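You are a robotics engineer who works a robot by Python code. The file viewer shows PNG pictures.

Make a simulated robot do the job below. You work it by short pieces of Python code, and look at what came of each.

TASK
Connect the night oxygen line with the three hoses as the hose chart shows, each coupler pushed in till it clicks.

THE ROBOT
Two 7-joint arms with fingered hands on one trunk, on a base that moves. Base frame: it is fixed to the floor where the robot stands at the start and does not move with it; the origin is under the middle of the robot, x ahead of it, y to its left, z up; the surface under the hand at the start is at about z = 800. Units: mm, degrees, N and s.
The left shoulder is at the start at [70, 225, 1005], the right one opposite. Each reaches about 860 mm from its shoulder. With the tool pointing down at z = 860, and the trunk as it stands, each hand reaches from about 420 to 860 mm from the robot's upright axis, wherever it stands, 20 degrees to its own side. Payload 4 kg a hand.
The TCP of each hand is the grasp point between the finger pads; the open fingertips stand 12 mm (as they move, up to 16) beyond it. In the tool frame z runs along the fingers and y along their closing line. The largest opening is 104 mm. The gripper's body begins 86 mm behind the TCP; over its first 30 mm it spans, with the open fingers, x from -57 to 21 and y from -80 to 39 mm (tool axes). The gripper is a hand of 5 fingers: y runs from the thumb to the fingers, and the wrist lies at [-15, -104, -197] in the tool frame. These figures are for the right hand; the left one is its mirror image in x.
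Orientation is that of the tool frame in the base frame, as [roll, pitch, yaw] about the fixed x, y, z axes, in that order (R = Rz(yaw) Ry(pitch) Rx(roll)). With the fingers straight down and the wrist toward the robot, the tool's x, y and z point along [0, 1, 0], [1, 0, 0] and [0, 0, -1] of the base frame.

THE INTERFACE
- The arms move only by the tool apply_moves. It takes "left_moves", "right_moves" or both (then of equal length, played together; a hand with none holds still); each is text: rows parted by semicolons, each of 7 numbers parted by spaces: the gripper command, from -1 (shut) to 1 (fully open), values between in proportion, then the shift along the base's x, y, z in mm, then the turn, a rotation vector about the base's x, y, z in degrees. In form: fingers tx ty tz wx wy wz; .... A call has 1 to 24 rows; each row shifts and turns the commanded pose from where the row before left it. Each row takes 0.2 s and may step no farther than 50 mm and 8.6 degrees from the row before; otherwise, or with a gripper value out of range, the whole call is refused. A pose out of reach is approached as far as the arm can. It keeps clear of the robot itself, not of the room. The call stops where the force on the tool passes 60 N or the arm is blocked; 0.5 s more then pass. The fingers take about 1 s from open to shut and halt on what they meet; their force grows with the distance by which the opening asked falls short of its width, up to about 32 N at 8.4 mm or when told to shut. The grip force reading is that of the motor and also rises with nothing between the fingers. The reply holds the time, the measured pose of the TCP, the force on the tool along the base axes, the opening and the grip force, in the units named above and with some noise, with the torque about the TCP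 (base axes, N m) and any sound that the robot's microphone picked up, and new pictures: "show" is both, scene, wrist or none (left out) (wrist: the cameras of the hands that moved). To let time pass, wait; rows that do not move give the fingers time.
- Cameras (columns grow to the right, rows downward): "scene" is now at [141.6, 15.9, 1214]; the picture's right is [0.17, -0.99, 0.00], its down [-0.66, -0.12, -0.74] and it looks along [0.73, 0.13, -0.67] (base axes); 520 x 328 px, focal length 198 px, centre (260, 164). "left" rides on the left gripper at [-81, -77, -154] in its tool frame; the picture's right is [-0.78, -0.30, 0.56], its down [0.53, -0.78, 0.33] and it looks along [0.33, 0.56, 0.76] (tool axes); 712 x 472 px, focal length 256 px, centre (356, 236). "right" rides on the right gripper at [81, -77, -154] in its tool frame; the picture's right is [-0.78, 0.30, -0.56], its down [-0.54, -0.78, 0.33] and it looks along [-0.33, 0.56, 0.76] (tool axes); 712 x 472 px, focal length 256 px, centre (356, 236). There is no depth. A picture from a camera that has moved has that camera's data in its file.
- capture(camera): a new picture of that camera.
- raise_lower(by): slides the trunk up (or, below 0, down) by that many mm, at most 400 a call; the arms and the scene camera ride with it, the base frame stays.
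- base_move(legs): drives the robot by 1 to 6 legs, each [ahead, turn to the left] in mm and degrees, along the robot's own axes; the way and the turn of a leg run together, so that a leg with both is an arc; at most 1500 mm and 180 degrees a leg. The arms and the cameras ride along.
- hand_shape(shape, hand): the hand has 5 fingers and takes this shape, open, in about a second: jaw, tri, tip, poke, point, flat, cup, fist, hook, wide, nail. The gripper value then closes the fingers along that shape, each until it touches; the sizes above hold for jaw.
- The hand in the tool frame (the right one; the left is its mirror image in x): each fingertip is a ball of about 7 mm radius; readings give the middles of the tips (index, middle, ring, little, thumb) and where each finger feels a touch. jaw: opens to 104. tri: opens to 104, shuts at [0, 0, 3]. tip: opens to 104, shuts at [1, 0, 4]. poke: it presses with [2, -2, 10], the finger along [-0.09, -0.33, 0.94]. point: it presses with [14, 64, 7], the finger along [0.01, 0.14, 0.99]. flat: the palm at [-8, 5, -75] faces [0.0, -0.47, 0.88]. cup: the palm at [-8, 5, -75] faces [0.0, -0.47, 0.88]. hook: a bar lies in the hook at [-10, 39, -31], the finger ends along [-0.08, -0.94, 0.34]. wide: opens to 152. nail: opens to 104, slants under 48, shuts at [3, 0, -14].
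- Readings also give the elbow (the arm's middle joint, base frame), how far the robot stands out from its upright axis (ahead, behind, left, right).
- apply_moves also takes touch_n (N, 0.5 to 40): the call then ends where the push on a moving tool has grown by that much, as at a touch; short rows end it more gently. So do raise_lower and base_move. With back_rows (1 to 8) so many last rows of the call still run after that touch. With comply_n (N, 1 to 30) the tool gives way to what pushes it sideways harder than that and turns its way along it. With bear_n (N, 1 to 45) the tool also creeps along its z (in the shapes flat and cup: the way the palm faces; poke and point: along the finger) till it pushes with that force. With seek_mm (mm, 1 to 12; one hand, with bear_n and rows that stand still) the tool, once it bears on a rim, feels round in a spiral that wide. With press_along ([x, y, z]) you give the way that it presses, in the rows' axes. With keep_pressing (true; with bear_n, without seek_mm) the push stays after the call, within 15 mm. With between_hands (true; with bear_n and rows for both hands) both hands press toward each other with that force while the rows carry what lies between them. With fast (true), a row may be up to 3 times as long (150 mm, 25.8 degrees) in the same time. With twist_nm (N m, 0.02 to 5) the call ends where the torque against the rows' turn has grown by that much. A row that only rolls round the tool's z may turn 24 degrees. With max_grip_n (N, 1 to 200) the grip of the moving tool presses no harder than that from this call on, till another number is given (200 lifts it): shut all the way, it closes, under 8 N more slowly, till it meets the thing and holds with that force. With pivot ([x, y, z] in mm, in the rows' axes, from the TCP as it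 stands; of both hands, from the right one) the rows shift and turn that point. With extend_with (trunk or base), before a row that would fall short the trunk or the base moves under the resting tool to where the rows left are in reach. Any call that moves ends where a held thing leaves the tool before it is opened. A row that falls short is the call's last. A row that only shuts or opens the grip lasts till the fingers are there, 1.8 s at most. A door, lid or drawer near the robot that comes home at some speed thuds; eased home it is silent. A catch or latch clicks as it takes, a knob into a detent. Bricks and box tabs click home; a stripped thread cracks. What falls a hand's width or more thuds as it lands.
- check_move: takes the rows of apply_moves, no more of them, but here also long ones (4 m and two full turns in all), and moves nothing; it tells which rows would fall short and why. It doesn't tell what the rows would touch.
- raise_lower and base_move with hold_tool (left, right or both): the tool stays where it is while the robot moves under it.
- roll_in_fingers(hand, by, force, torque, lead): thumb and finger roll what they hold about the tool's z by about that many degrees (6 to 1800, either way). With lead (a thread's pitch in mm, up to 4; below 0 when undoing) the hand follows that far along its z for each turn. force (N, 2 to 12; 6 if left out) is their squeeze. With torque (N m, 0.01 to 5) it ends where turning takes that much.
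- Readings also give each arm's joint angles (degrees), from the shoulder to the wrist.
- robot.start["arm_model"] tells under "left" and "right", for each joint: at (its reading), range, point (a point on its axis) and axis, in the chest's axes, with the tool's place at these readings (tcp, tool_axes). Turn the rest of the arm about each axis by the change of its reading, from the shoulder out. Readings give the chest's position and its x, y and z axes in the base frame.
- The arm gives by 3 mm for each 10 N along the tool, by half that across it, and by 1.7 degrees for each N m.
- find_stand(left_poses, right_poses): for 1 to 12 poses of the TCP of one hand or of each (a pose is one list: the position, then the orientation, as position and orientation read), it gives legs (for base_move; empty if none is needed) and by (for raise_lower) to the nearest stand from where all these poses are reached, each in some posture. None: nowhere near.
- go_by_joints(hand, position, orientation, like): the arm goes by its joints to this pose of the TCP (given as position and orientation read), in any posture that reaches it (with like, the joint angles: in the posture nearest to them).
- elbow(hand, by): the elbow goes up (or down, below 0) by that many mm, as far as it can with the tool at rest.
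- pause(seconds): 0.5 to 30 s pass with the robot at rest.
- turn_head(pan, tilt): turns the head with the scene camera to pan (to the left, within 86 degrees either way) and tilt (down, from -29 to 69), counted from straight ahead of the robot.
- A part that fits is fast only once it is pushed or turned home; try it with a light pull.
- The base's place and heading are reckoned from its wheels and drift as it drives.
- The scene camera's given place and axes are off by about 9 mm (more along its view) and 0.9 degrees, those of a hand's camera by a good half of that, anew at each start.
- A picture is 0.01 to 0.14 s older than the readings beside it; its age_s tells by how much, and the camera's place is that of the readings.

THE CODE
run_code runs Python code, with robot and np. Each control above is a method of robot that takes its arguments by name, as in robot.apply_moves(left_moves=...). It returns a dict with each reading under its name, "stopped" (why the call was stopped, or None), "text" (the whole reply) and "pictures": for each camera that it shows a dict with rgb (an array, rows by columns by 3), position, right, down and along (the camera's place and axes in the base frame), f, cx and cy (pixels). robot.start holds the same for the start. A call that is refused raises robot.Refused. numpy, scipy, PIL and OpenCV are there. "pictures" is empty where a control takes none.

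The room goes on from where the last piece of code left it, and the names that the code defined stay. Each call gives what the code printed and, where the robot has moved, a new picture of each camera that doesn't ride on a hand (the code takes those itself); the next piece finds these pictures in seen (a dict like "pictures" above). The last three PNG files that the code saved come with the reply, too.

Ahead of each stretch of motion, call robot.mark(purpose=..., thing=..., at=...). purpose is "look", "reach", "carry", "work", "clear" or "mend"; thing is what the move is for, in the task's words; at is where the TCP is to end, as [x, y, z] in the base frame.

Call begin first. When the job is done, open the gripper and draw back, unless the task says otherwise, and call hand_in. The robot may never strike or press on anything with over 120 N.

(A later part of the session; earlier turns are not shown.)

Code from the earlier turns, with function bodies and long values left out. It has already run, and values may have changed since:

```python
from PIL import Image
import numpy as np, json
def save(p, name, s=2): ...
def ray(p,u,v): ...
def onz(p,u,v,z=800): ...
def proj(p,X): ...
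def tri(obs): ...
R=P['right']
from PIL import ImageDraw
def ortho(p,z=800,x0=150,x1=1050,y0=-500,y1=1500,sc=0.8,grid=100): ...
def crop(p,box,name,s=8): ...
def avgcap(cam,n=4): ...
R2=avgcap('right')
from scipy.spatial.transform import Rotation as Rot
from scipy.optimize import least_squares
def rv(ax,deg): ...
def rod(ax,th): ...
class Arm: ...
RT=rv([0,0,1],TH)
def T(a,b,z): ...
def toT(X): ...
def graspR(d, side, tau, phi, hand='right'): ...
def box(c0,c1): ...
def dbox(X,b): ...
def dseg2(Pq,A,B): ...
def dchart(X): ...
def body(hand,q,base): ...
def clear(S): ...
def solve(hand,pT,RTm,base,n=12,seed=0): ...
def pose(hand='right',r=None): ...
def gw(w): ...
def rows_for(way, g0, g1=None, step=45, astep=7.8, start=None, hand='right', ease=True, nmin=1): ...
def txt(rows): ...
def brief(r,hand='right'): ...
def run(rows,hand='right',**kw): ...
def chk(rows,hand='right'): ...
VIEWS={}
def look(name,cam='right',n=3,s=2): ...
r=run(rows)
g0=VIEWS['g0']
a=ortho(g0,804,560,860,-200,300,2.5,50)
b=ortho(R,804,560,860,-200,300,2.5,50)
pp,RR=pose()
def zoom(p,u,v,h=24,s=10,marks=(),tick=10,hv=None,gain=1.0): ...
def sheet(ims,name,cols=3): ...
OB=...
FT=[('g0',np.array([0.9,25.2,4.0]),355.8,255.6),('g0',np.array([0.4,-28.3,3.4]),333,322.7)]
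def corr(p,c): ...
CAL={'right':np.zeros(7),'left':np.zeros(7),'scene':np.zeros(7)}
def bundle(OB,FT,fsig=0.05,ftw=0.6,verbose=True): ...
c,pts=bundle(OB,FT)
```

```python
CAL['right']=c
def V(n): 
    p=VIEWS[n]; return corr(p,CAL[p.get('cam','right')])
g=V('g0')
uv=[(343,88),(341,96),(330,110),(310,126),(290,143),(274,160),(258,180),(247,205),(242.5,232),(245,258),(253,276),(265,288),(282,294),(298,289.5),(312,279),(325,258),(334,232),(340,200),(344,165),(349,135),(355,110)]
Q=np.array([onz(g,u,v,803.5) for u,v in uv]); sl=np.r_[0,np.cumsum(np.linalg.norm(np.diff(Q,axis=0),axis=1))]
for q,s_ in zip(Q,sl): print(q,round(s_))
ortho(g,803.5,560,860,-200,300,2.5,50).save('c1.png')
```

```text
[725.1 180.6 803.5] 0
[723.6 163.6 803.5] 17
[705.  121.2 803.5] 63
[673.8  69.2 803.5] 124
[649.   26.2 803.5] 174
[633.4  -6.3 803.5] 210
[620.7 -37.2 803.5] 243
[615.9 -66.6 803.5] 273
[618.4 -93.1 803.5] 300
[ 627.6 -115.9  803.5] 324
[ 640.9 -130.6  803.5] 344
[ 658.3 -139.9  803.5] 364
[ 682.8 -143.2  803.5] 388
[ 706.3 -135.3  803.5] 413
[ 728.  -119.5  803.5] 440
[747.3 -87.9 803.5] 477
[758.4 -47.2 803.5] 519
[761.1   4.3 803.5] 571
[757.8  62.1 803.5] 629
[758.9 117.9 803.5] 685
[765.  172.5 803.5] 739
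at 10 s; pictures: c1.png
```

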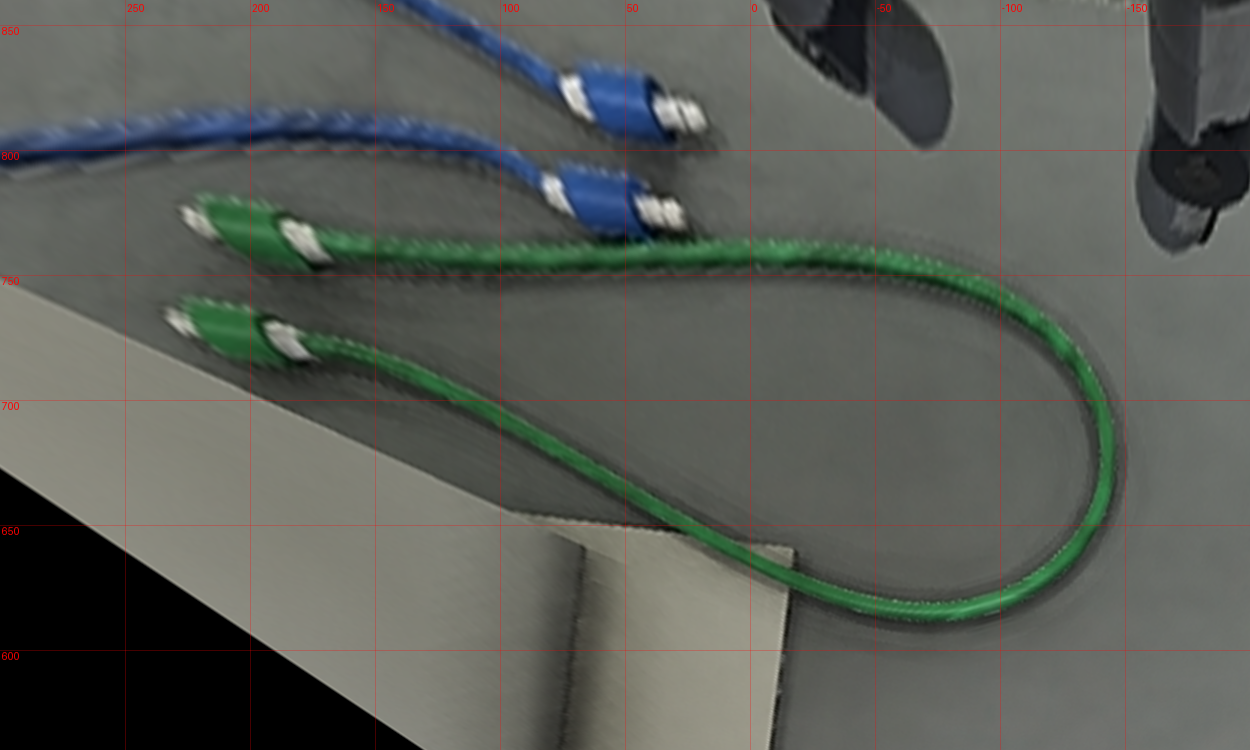

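```python
PIN=np.array([0.5,-1.0,4.0])
Rl=graspR([0.945,-0.327,0],-1,28,0)
tgt=np.array([660,-140.5,808.5])-Rl@PIN
robot.mark(purpose="reach", thing="green hose", at=list(tgt))
r=run(rows_for([(tgt+[0,0,9],Rl)],gw(38),gw(28),step=35))
r=run(rows_for([(tgt+[0,0,-4],Rl)],gw(28),step=3,ease=False),touch_n=2.5)
print(pose()[0],r['right_fingertips'])
p=look('g1')
```

```text
t 11.4 stop None | T [669.9 -53.5 823.5] ori [179.2, 28.0, 160.3] F [0.5, -0.3, 0.0] w 25.3 gf 0.0 q [40.6, 20.3, -58.0, 51.7, 69.1, -26.4, -69.7] elb [ 320.5 -286.5 1125. ]
   >> right joints allow a turn about the tool's z of: [50.0, -50.0]
t 13.2 stop stopped in row 6 (right hand): the force on the tool changed by as much as was asked; the commanded pose now lies on the row's line, as far along as the tool got | T [671.2 -52.7 811.8] ori [179.8, 27.9, 161.0] F [0.2, -0.1, 0.3] w 27.8 gf 0.0 q [41.0, 18.3, -57.6, 47.4, 72.5, -26.1, -75.2] elb [ 323.3 -274.2 1122.6]
   >> right joints allow a turn about the tool's z of: [50.0, -40.0] | stopped in row 6 (right hand): the force on the tool changed by as much as was asked; the commanded pose now lies on the row's line, as far along as the tool got
[ 659.1 -137.6  811.8] [[0.0, 20.1, 4.3], [-8.5, -4.1, -47.7], [-24.8, -6.5, -55.2], [-35.8, -7.5, -62.4], [0.1, -21.2, 3.3]]
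at 13 s; pictures: scene, g1.png
```

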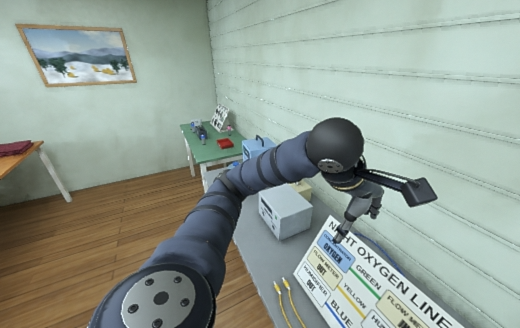

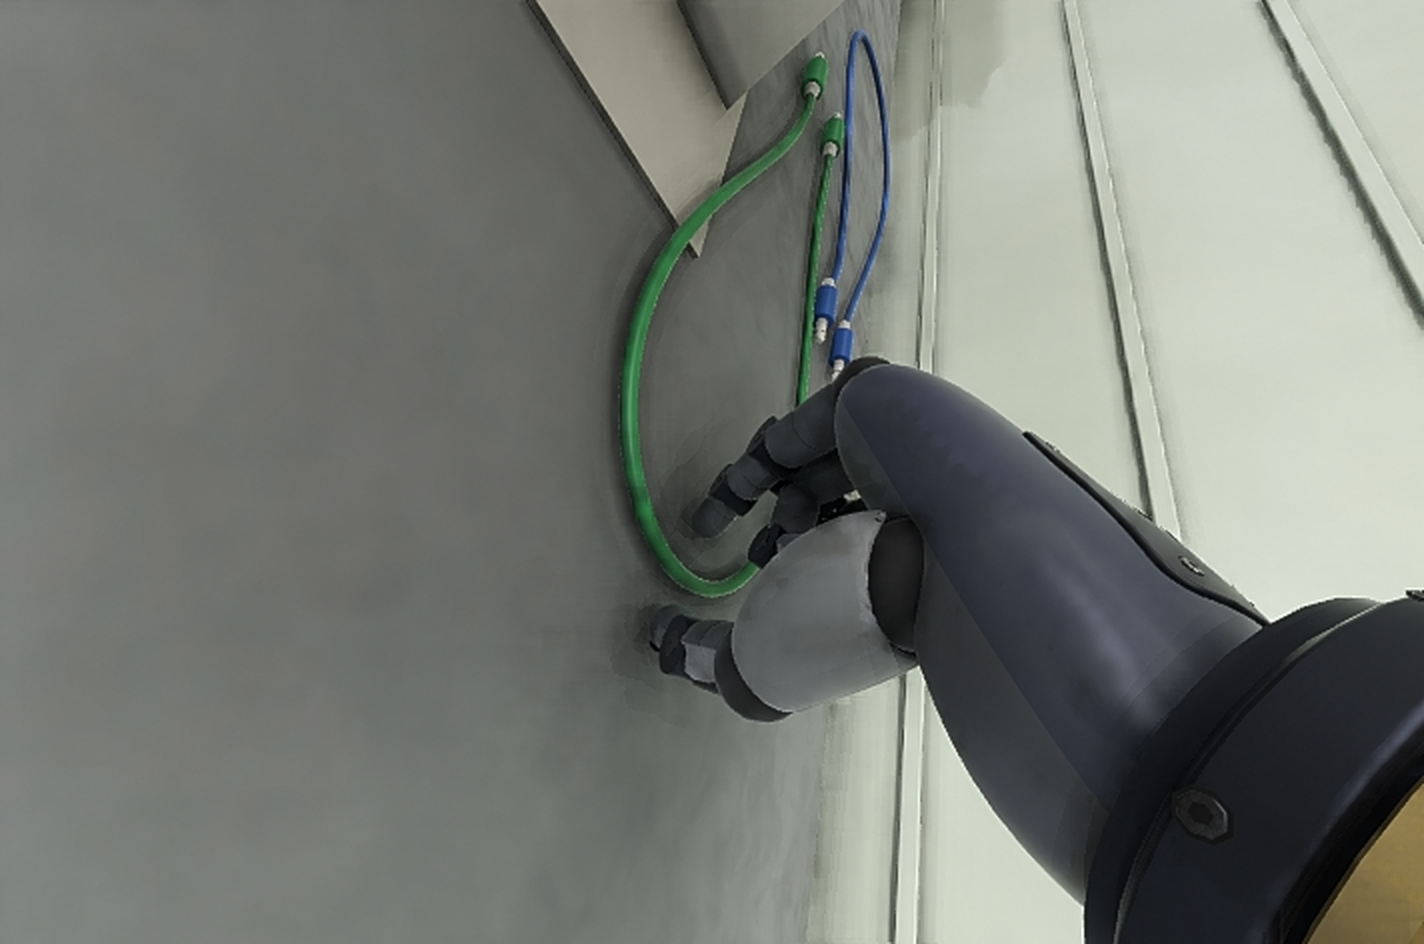

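```python
robot.mark(purpose="reach", thing="green hose", at=list(pose()[0]))
r=run([np.r_[gw(28),0,0,-0.6,0,0,0],np.r_[-1,0,0,0,0,0,0]],max_grip_n=14)
print(r['right_fingertips'])
p=look('g2'); zoom(p,350,280,60,8,gain=1.5).save('c1.png')
```

```text
t 14.3 stop None | T [671.8 -52.  812.8] ori [179.7, 27.9, 161.0] F [1.1, 0.8, 1.5] w 6.0 gf 0.1 q [41.0, 18.3, -57.5, 47.3, 72.9, -26.0, -75.7] elb [ 324.4 -272.2 1121.2]
   >> right joints allow a turn about the tool's z of: [50.0, -40.0]
[[0.7, 11.1, 5.0], [-8.5, -4.1, -47.7], [-24.8, -6.5, -55.2], [-35.8, -7.5, -62.4], [-0.6, -12.7, 3.1]]
at 14 s; pictures: scene, g2.png, c1.png
```

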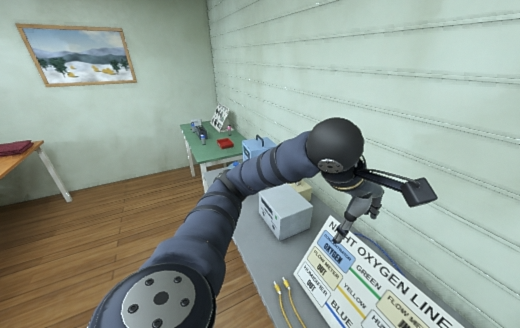

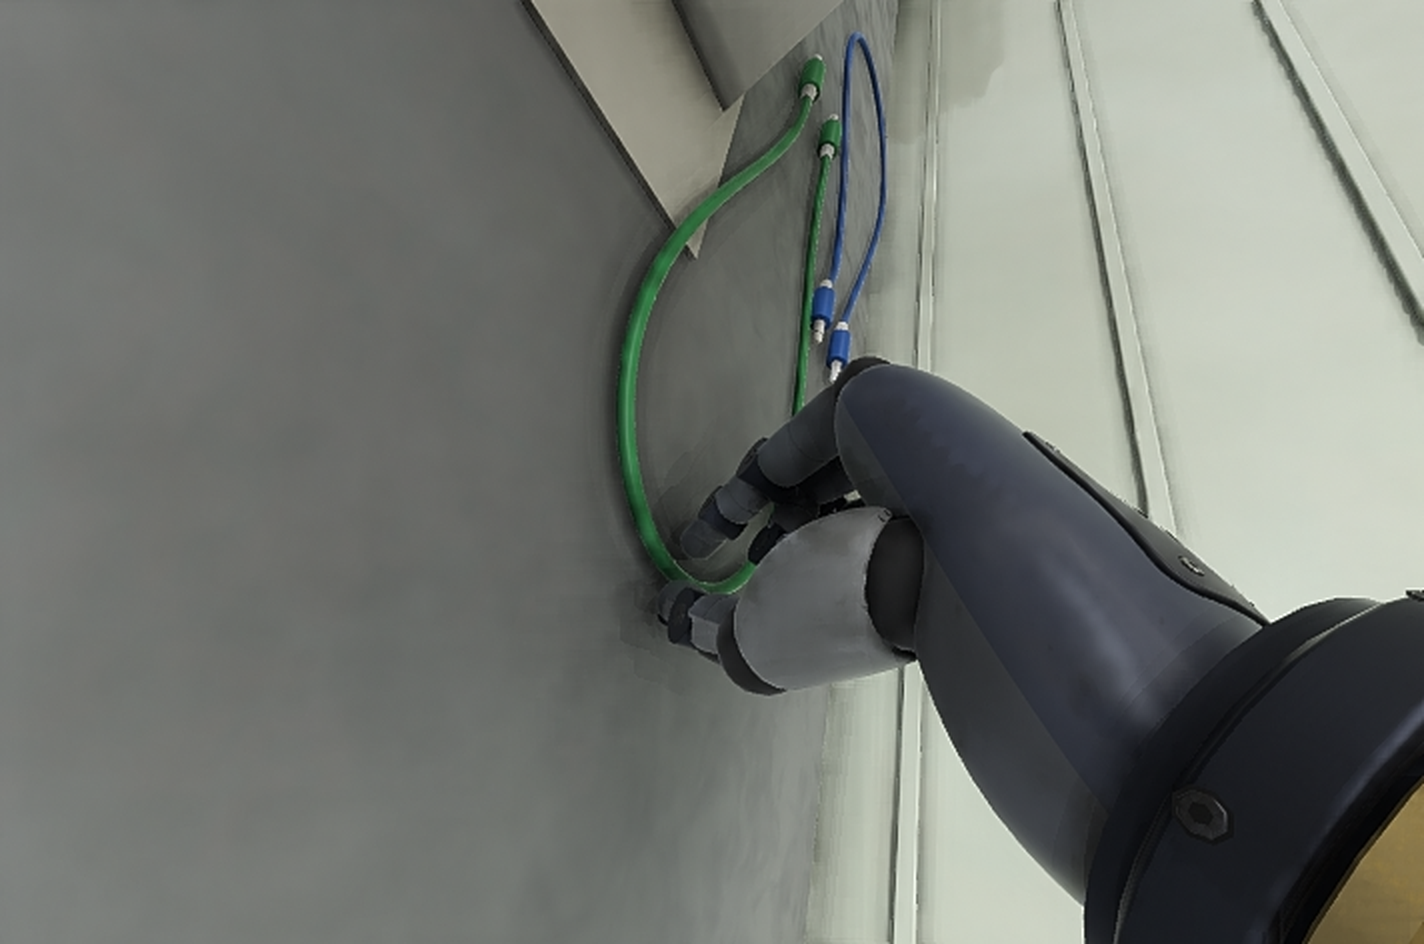

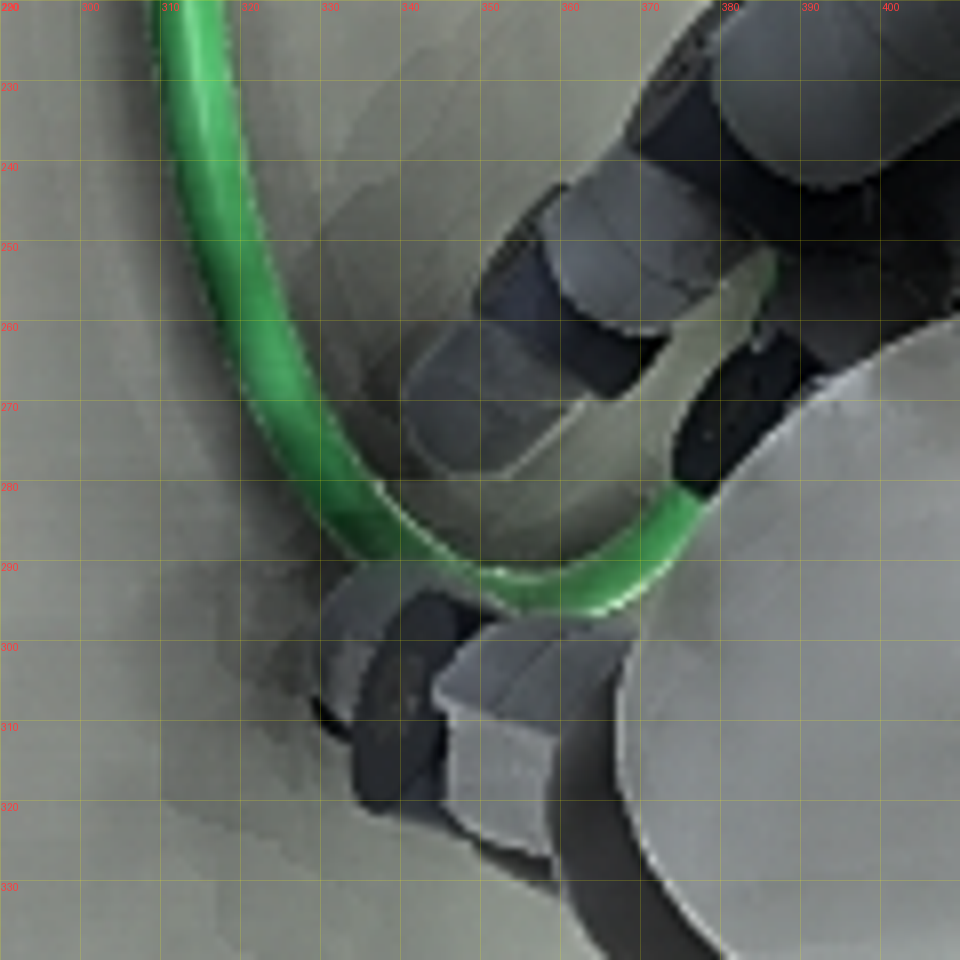

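```python
r=run([np.r_[-1,0,0,0,0,0,0]]*2)
print(r['text'])
p=look('g2'); zoom(p,350,280,60,8,gain=1.5).save('c1.png')
```

```text
t 15.2 stop None | T [671.3 -53.8 812.8] ori [179.9, 27.9, 161.1] F [-0.7, -1.0, 3.7] w 0.1 gf 13.9 q [41.0, 18.4, -57.6, 47.4, 72.6, -26.1, -75.3] elb [ 325.  -273.2 1121.1]
   >> right joints allow a turn about the tool's z of: [50.0, -40.0]
time: 15.2
left_position: [428.7, 218.4, 1301.5]
left_orientation: [-180.0, 0.0, 90.0]
left_force: [0.3, 0.3, 0.9]
left_mean force: [0.01, -0.1, 0.06]
left_ft_torque: [0.02, -0.01, -0.02]
left_width: 103.8
left_finger_force: 0.0
left_shape: jaw
left_fingertips: [[-5.6, 57.5, 3.5], [11.0, 60.2, 4.0], [27.6, 59.7, 0.4], [43.1, 57.3, -18.6], [0.9, -59.5, 2.2]]
left_joint angles: [72.9, 51.1, -35.9, 132.9, 70.6, -115.1, 62.0]
left_elbow: [279.4, 473.6, 1308.7]
right_position: [659.0, -138.7, 812.8]
right_orientation: [179.9, 27.9, 161.1]
right_force: [-0.7, -1.0, 3.7]
right_mean force: [-0.31, 0.32, 3.76]
right_ft_torque: [-0.04, -0.01, -0.01]
right_width: 0.1
right_finger_force: 13.9
right_shape: tip
right_fingertips: [[1.4, 6.2, 4.7], [-8.9, -3.7, -48.2], [-24.8, -6.5, -55.2], [-36.9, -8.2, -62.0], [-1.3, -5.9, 3.8]]
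right_touch: [[3.9, 8.9, 12.3], -, -, -, [3.2, -11.1, 12.8]]
right_joint angles: [41.0, 18.4, -57.6, 47.4, 72.6, -26.1, -75.3]
right_elbow: [287.6, -312.3, 1121.1]
right joints allow a turn about the tool's z of: [50.0, -40.0]
trunk travel left (down, up): [-851.0, 89.0]
robot x, y, heading: [-3.2, -0.5, 0.0]
stands out: [696.0, 270.0, 551.0, 391.0]
chest position: [-1.9, 0.3, 1356.1]
chest axes: [[1.0, -0.0002, 0.0006], [0.0002, 1.0, -0.0001], [-0.0006, 0.0001, 1.0]]
head pan, tilt: [55.0, 28.1]
at 15 s; pictures: scene, g2.png, c1.png
```

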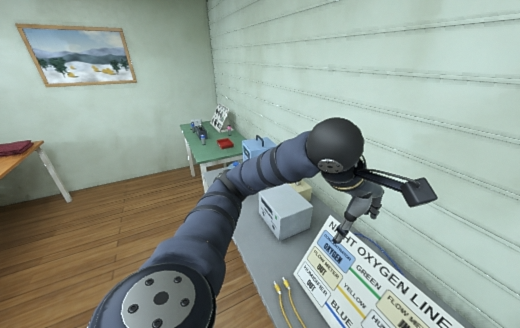

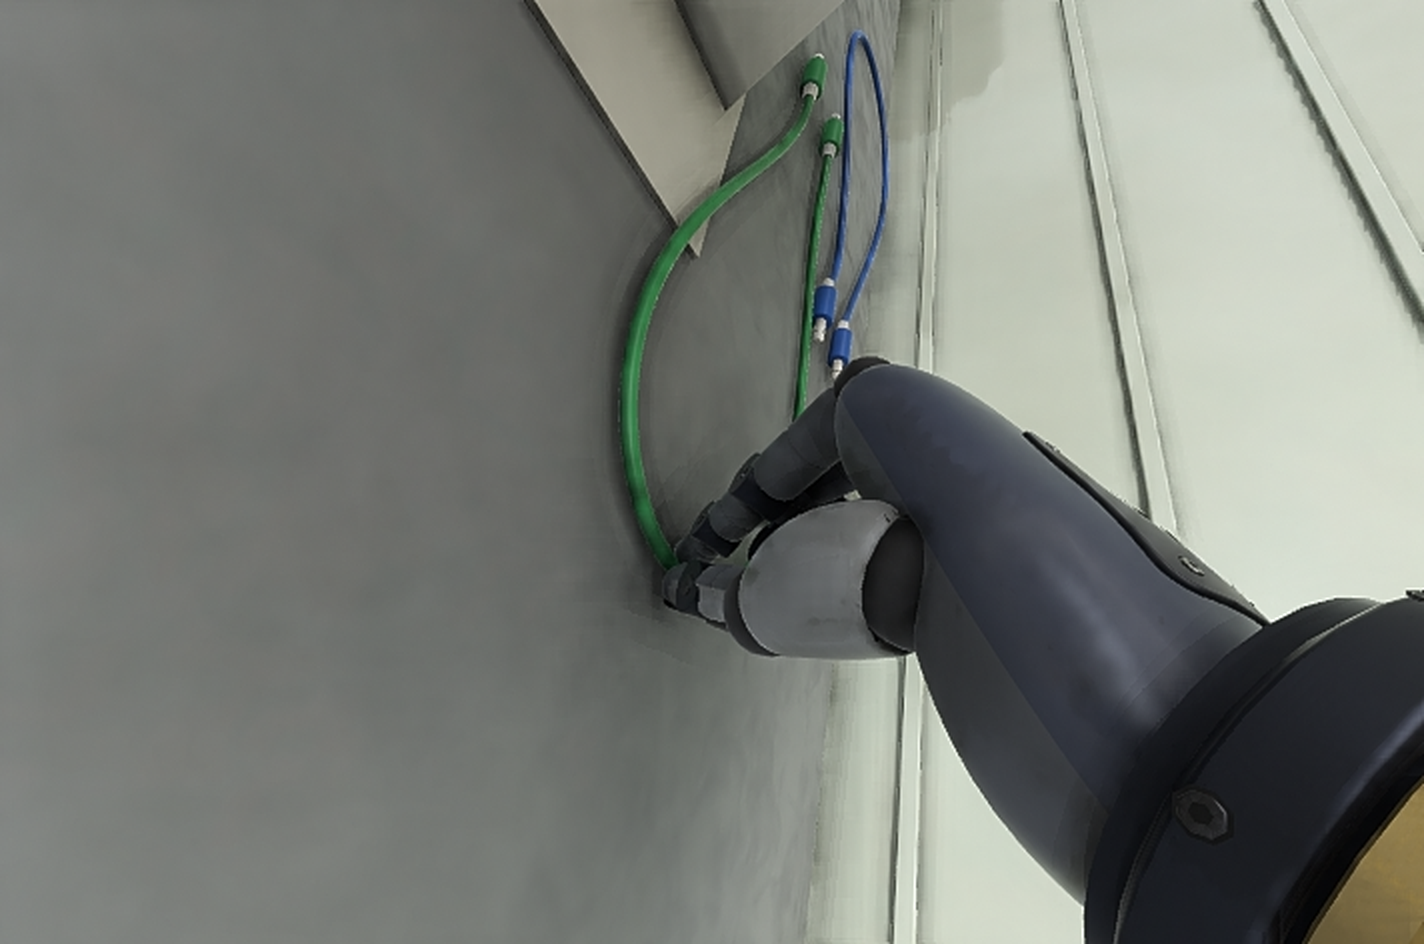

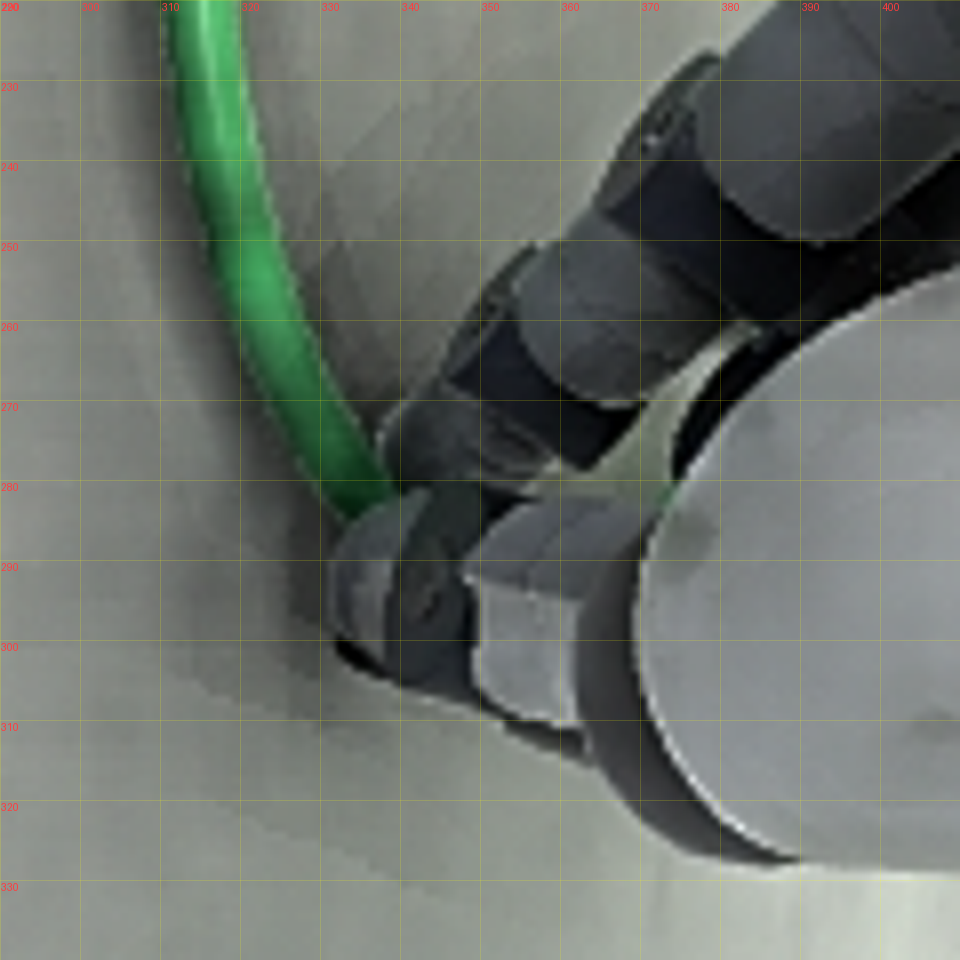

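```python
robot.mark(purpose="carry", thing="green hose", at=list(pose()[0]+[0,0,30]))
r=run([np.r_[-1,0,0,5,0,0,0],np.r_[-1,0,0,10,0,0,0],np.r_[-1,0,0,15,0,0,0]])
print(r['right_fingertips'], r.get('right_touch'))
p=look('g3'); zoom(p,350,280,60,8,gain=1.5).save('c1.png')
```

```text
t 16.3 stop None | T [671.2 -53.8 841.6] ori [179.9, 27.8, 161.1] F [0.3, 0.1, 0.5] w 0.1 gf 11.4 q [41.4, 22.1, -58.2, 56.0, 65.4, -29.2, -64.7] elb [ 322.1 -293.2 1129.8]
   >> right joints allow a turn about the tool's z of: [60.0, -50.0]
[[3.1, 0.2, 3.3], [-8.8, -2.4, -58.0], [-24.9, -6.0, -63.5], [-36.7, -5.6, -69.7], [-2.2, -5.2, 3.4]] None
at 17 s; pictures: scene, g3.png, c1.png
```

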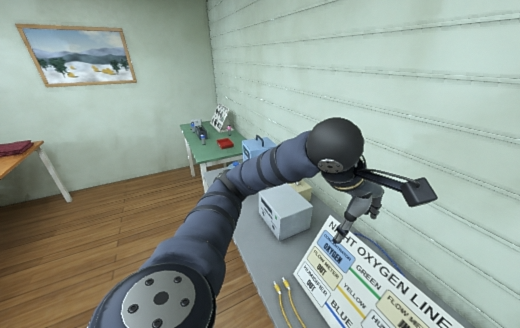

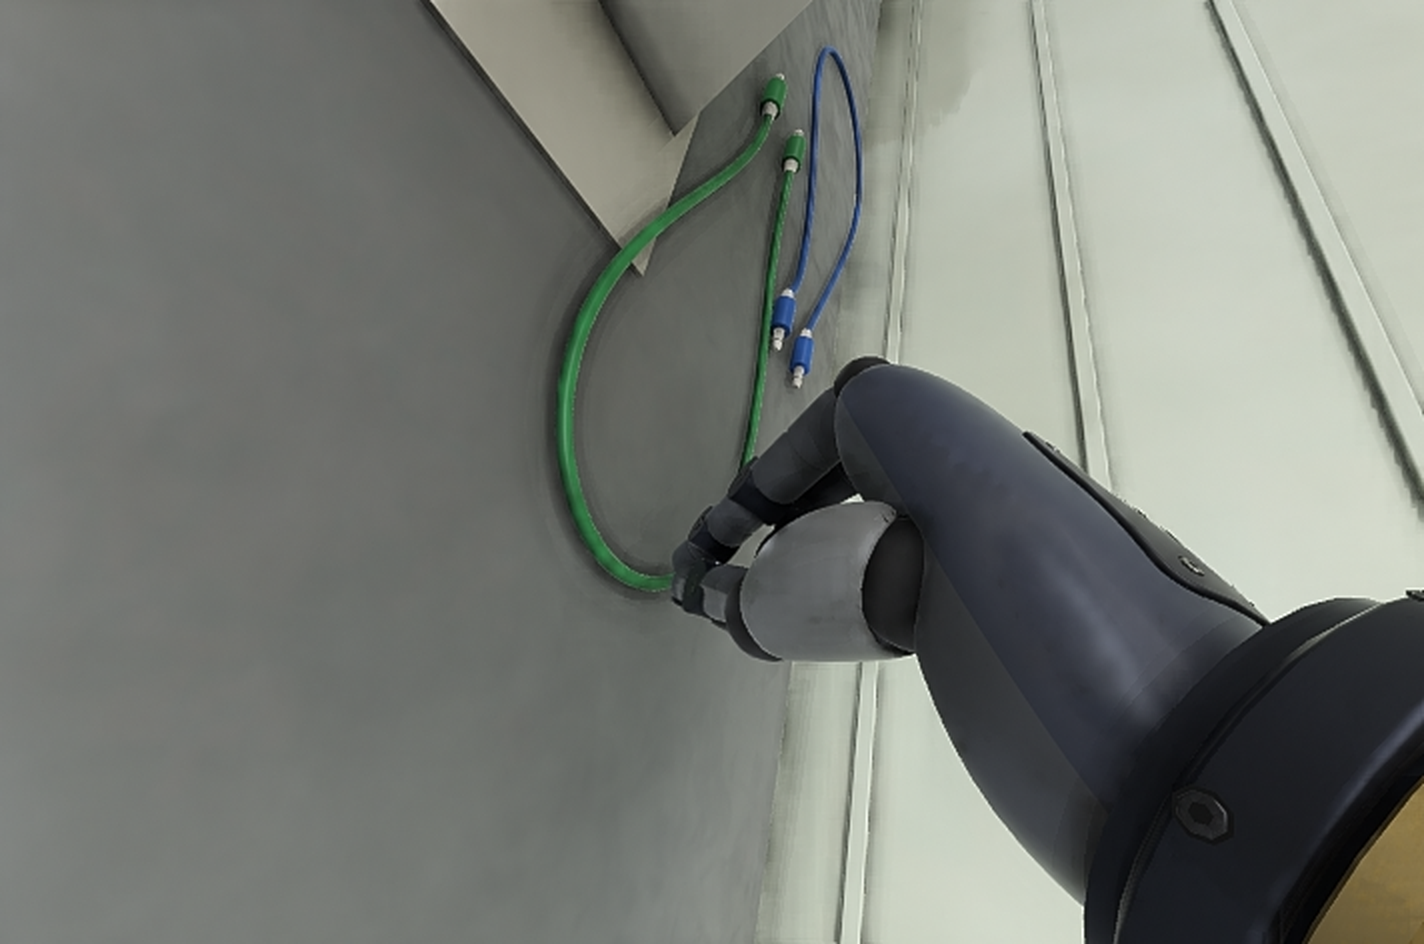

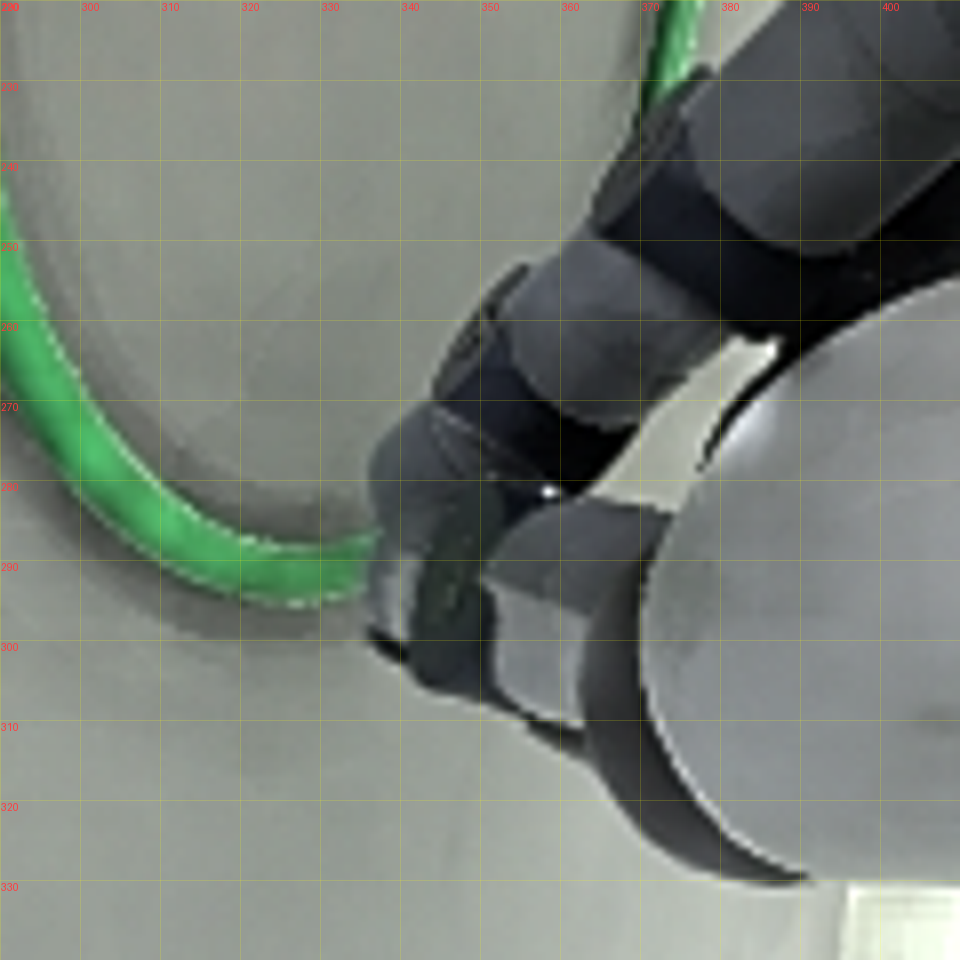

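```python
ims=[ortho(V(n),803.2,600,720,-170,-70,6,20) for n in ['g0','g1','g2','g3']]
sheet(ims,'c1.png',2)
sheet([zoom(VIEWS[n],345,285,30,12,gain=2.0) for n in ['g1','g2']],'c2.png',2)
```

```text
at 17 s; pictures: c1.png, c2.png
```

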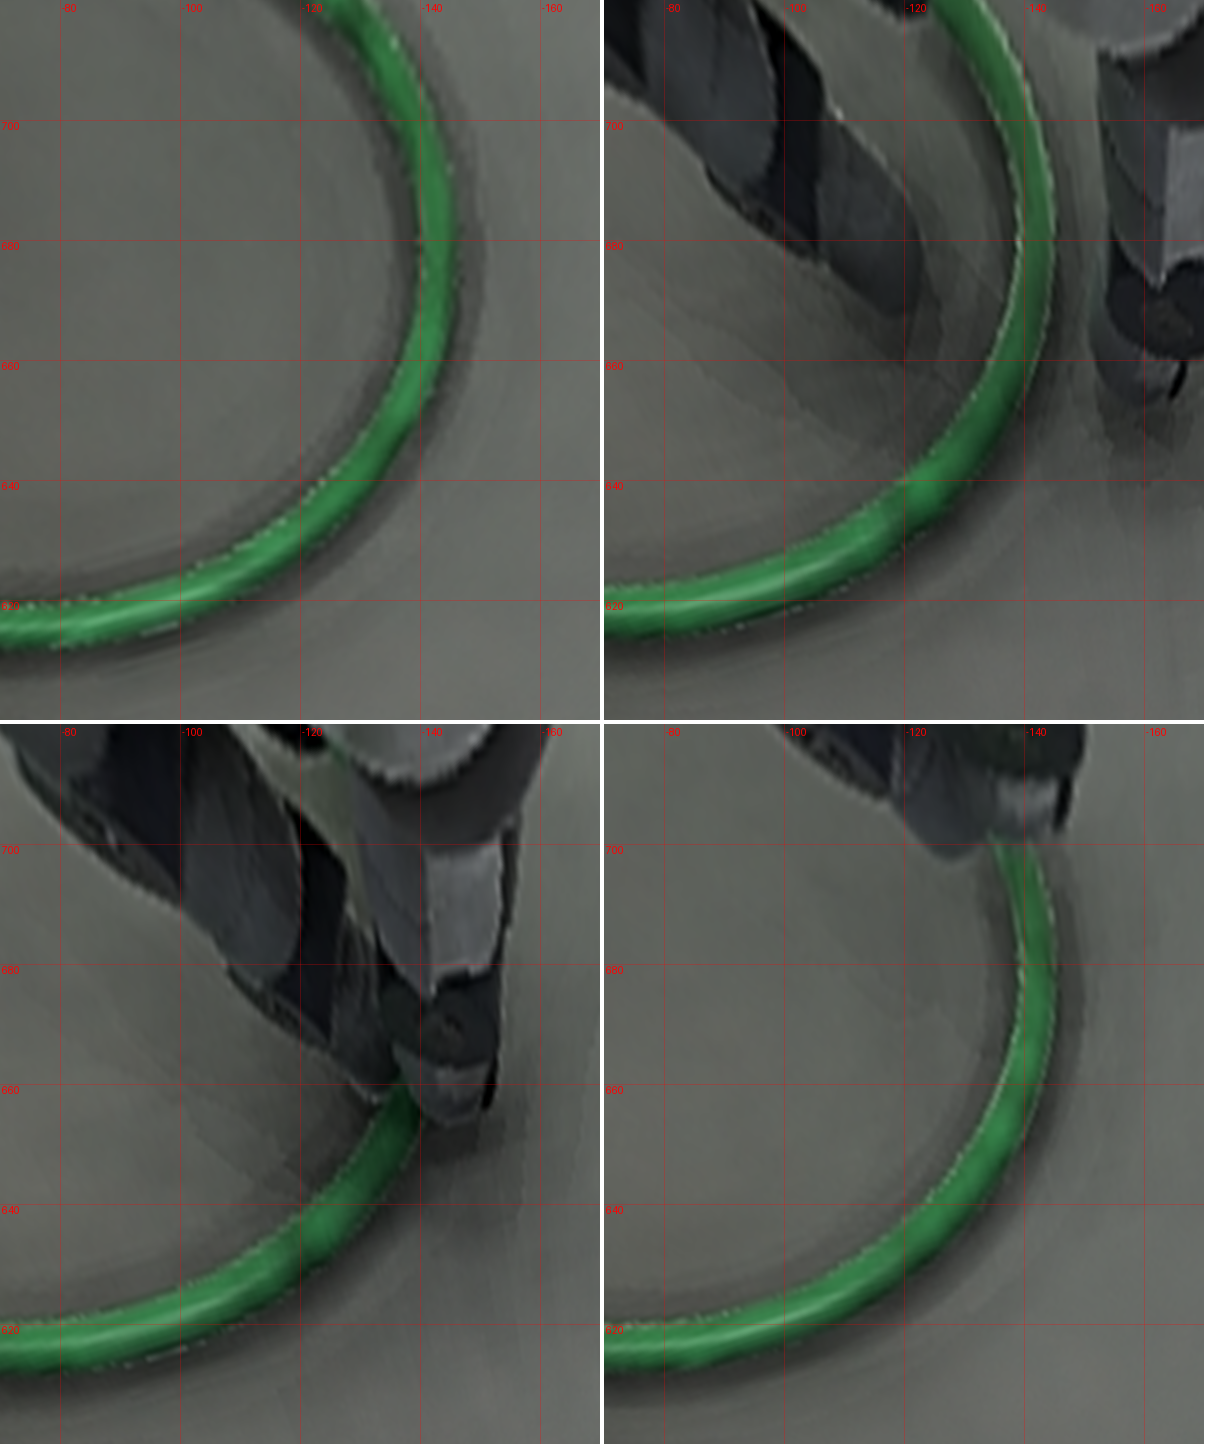

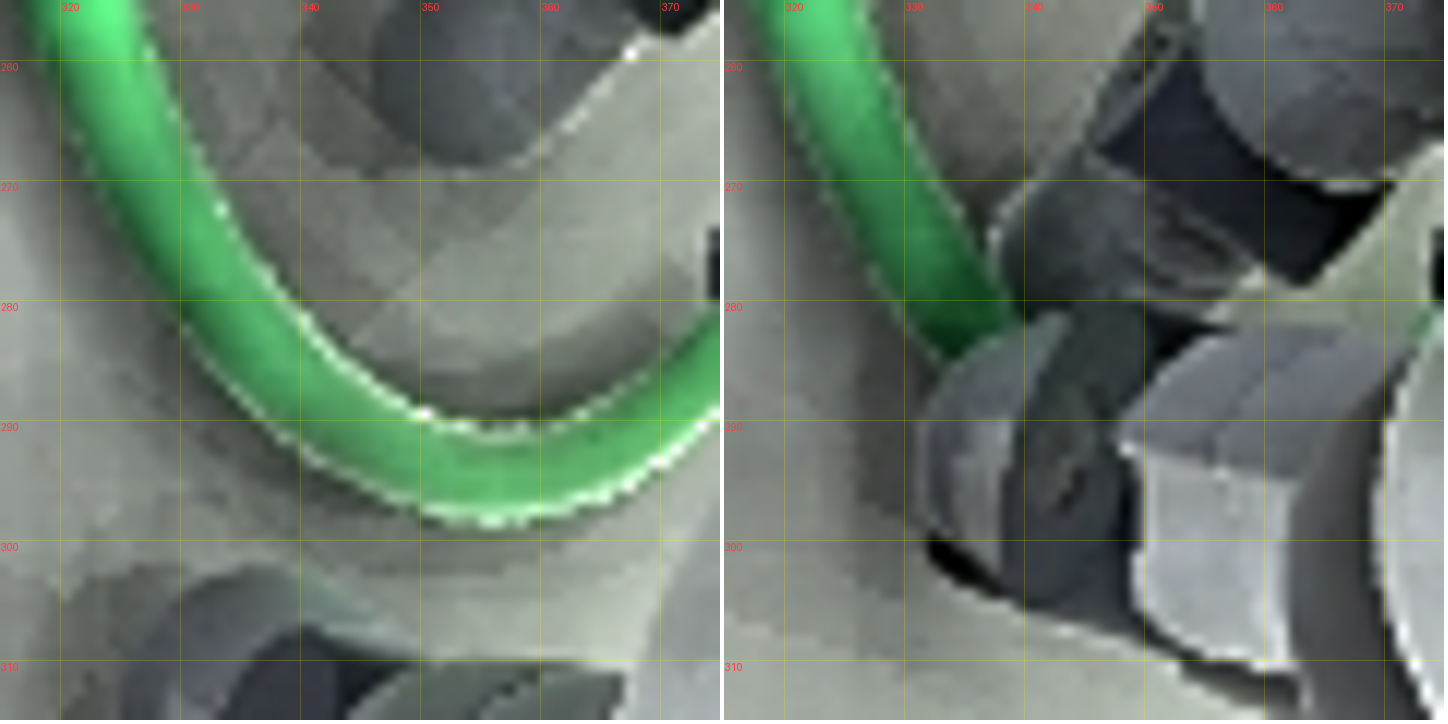

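```python
p0,R0=pose()
robot.mark(purpose="mend", thing="green hose", at=list(T(688,-130,813)))
r=run(rows_for([(T(682,-26,832),R0),(T(684,-24,816),R0)],gw(3),step=14,ease=False))
r=run(rows_for([(T(686,-45,812.5),R0),(T(690,-130,812.5),R0)],gw(3),step=16),bear_n=1.5,press_along=[0,0,-1])
print(r.get('right_touch'))
p=look('g4')
```

```text
t 18.3 stop None | T [685.6 -22.6 816.8] ori [179.9, 27.8, 161.1] F [-0.6, 0.3, -1.1] w 4.2 gf 0.0 q [43.7, 12.6, -57.0, 40.5, 72.5, -26.2, -76.8] elb [ 341.1 -241.6 1128.1]
   >> right joints allow a turn about the tool's z of: [50.0, -20.0]
t 20.4 stop None | T [ 689.1 -131.1  813.1] ori [179.9, 27.8, 161.1] F [0.6, 0.2, -0.1] w 4.7 gf 0.1 q [40.0, 21.9, -48.5, 42.1, 85.3, -31.6, -95.7] elb [ 319.8 -294.1 1127.5]
   >> right joints allow a turn about the tool's z of: [60.0, -30.0]
None
at 20 s; pictures: scene, g4.png
```

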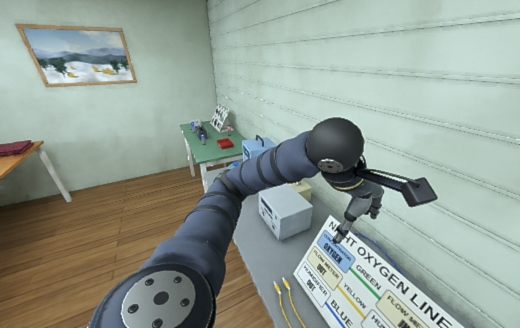

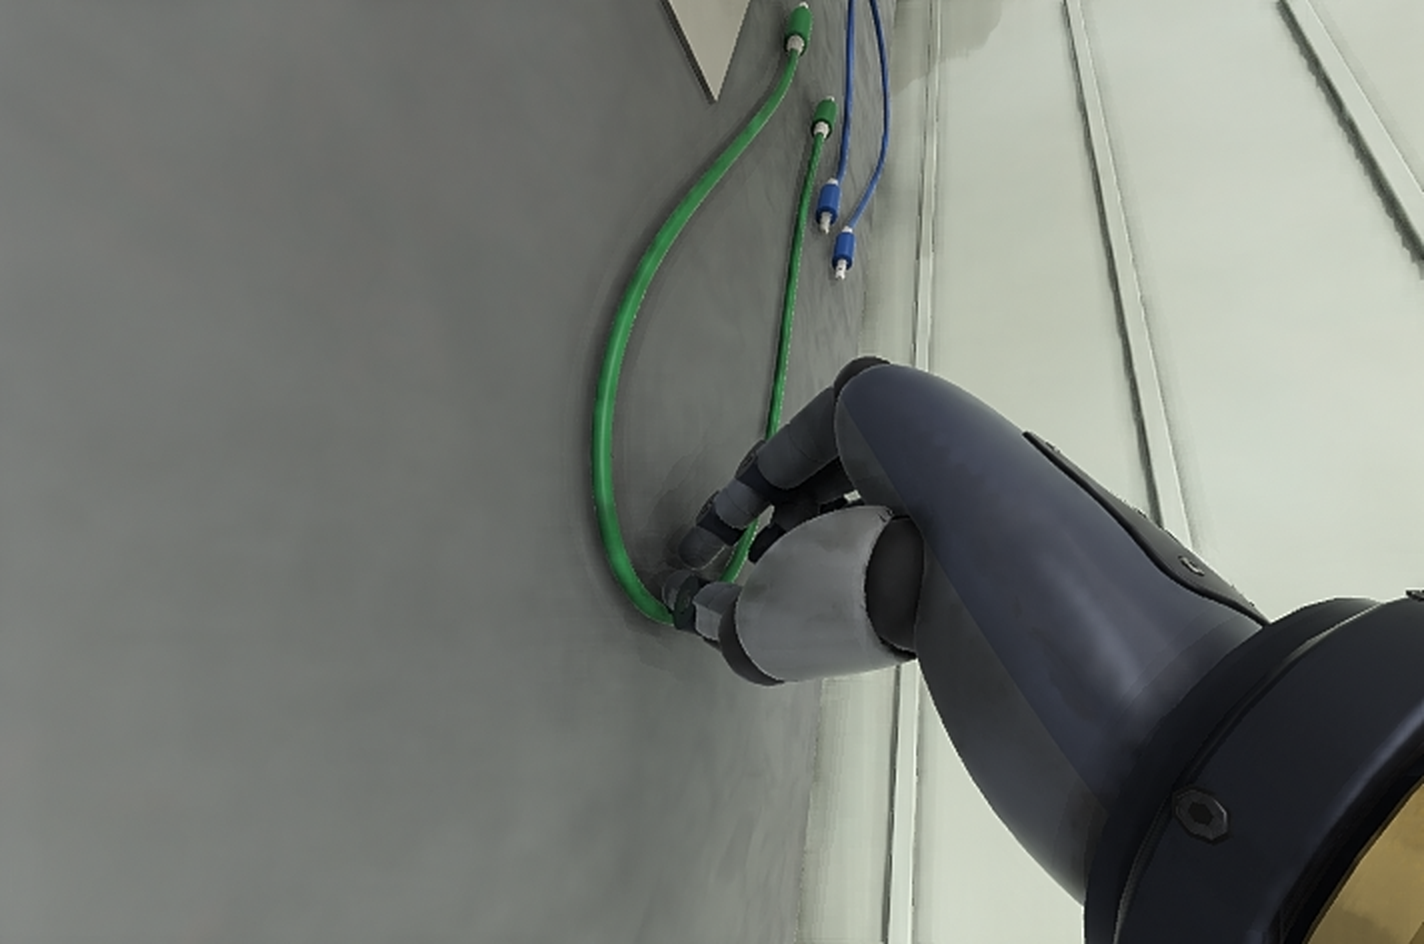

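```python
aT=RT[:,0]; bT=RT[:,1]; Z=np.array([0,0,1.])
def dirT(deg): return RT@np.array([np.cos(np.radians(deg)),np.sin(np.radians(deg)),0])
p0,R0=pose()
way=[(T(692,-205,813),graspR(dirT(-18),-1,26,0)),(T(665,-252,813),graspR(dirT(-40),-1,20,0)),(T(610,-266,813),graspR(dirT(-62),-1,12,0)),(T(555,-266,813),graspR(dirT(-78),-1,6,0))]
rows=rows_for(way,gw(3),step=18,astep=5)
chk(rows)
robot.mark(purpose="carry", thing="green hose", at=list(way[-1][0]))
r=run(rows,bear_n=1.5,press_along=[0,0,-1])
p=look('g5')
```

```text
18 rows: every row is in reach
right fingertips at the last pose, as now bent (base frame): [[524.0, -332.0, 808.0], [513.0, -337.0, 860.0], [511.0, -353.0, 871.0], [510.0, -364.0, 878.0], [508.0, -334.0, 809.0]]
t 24.5 stop None | T [ 553.9 -265.7  814.5] ori [179.9, 6.1, 94.6] F [1.6, -1.2, 4.1] w 5.5 gf 0.0 q [7.1, 36.4, -24.9, 85.4, 18.8, -44.2, 19.7] elb [ 173.8 -395.4 1087.9]
   >> right joints allow a turn about the tool's z of: [160.0, -120.0]
at 24 s; pictures: scene, g5.png
```

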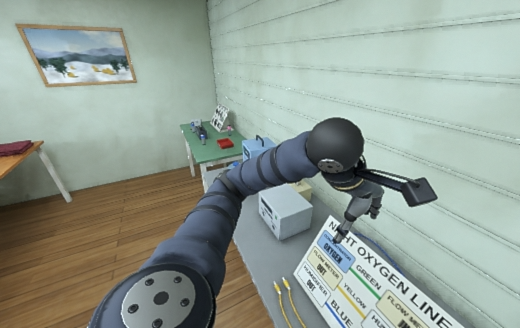

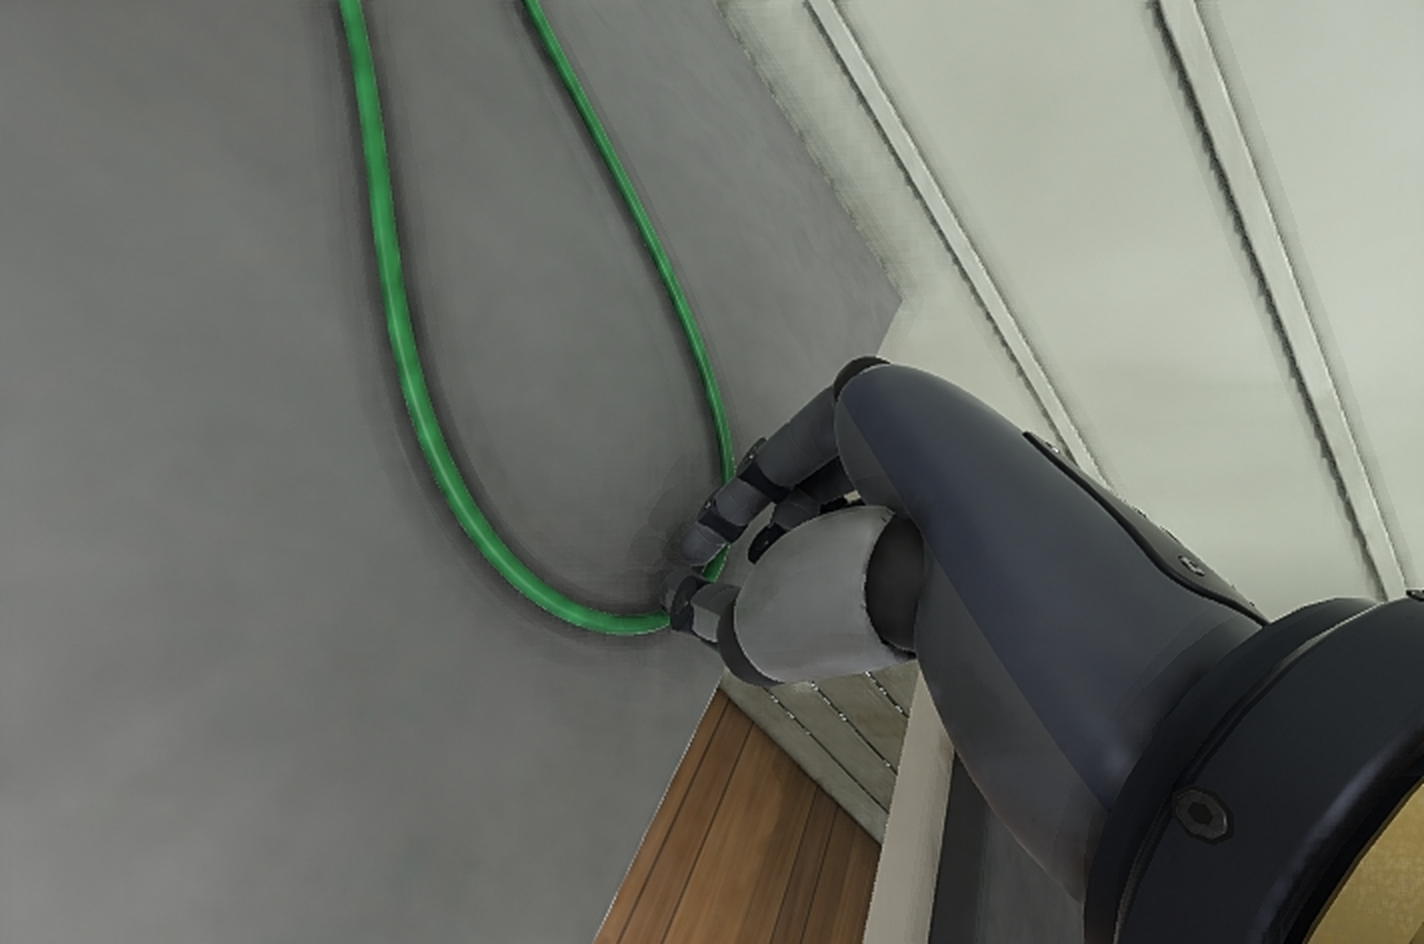

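```python
def look(name,cam='right',n=3,s=2):
    p=avgcap(cam,n); p['cam']=cam
    if cam!='scene': p['tool']=pose(cam)
    VIEWS[name]=p; save(p,name+'.png',s); return p
def Tcam(p):
    q=dict(p)
    for k in ['position','right','down','along']: q[k]=RT.T@p[k]
    return q
look('l5','left')
ortho(Tcam(V('g5')),803,400,900,-350,300,1.5,50).save('c1.png')
ortho(Tcam(V('l5')),803,400,900,-350,300,1.5,50).save('c2.png')
```

```text
at 24 s; pictures: l5.png, c1.png, c2.png
```

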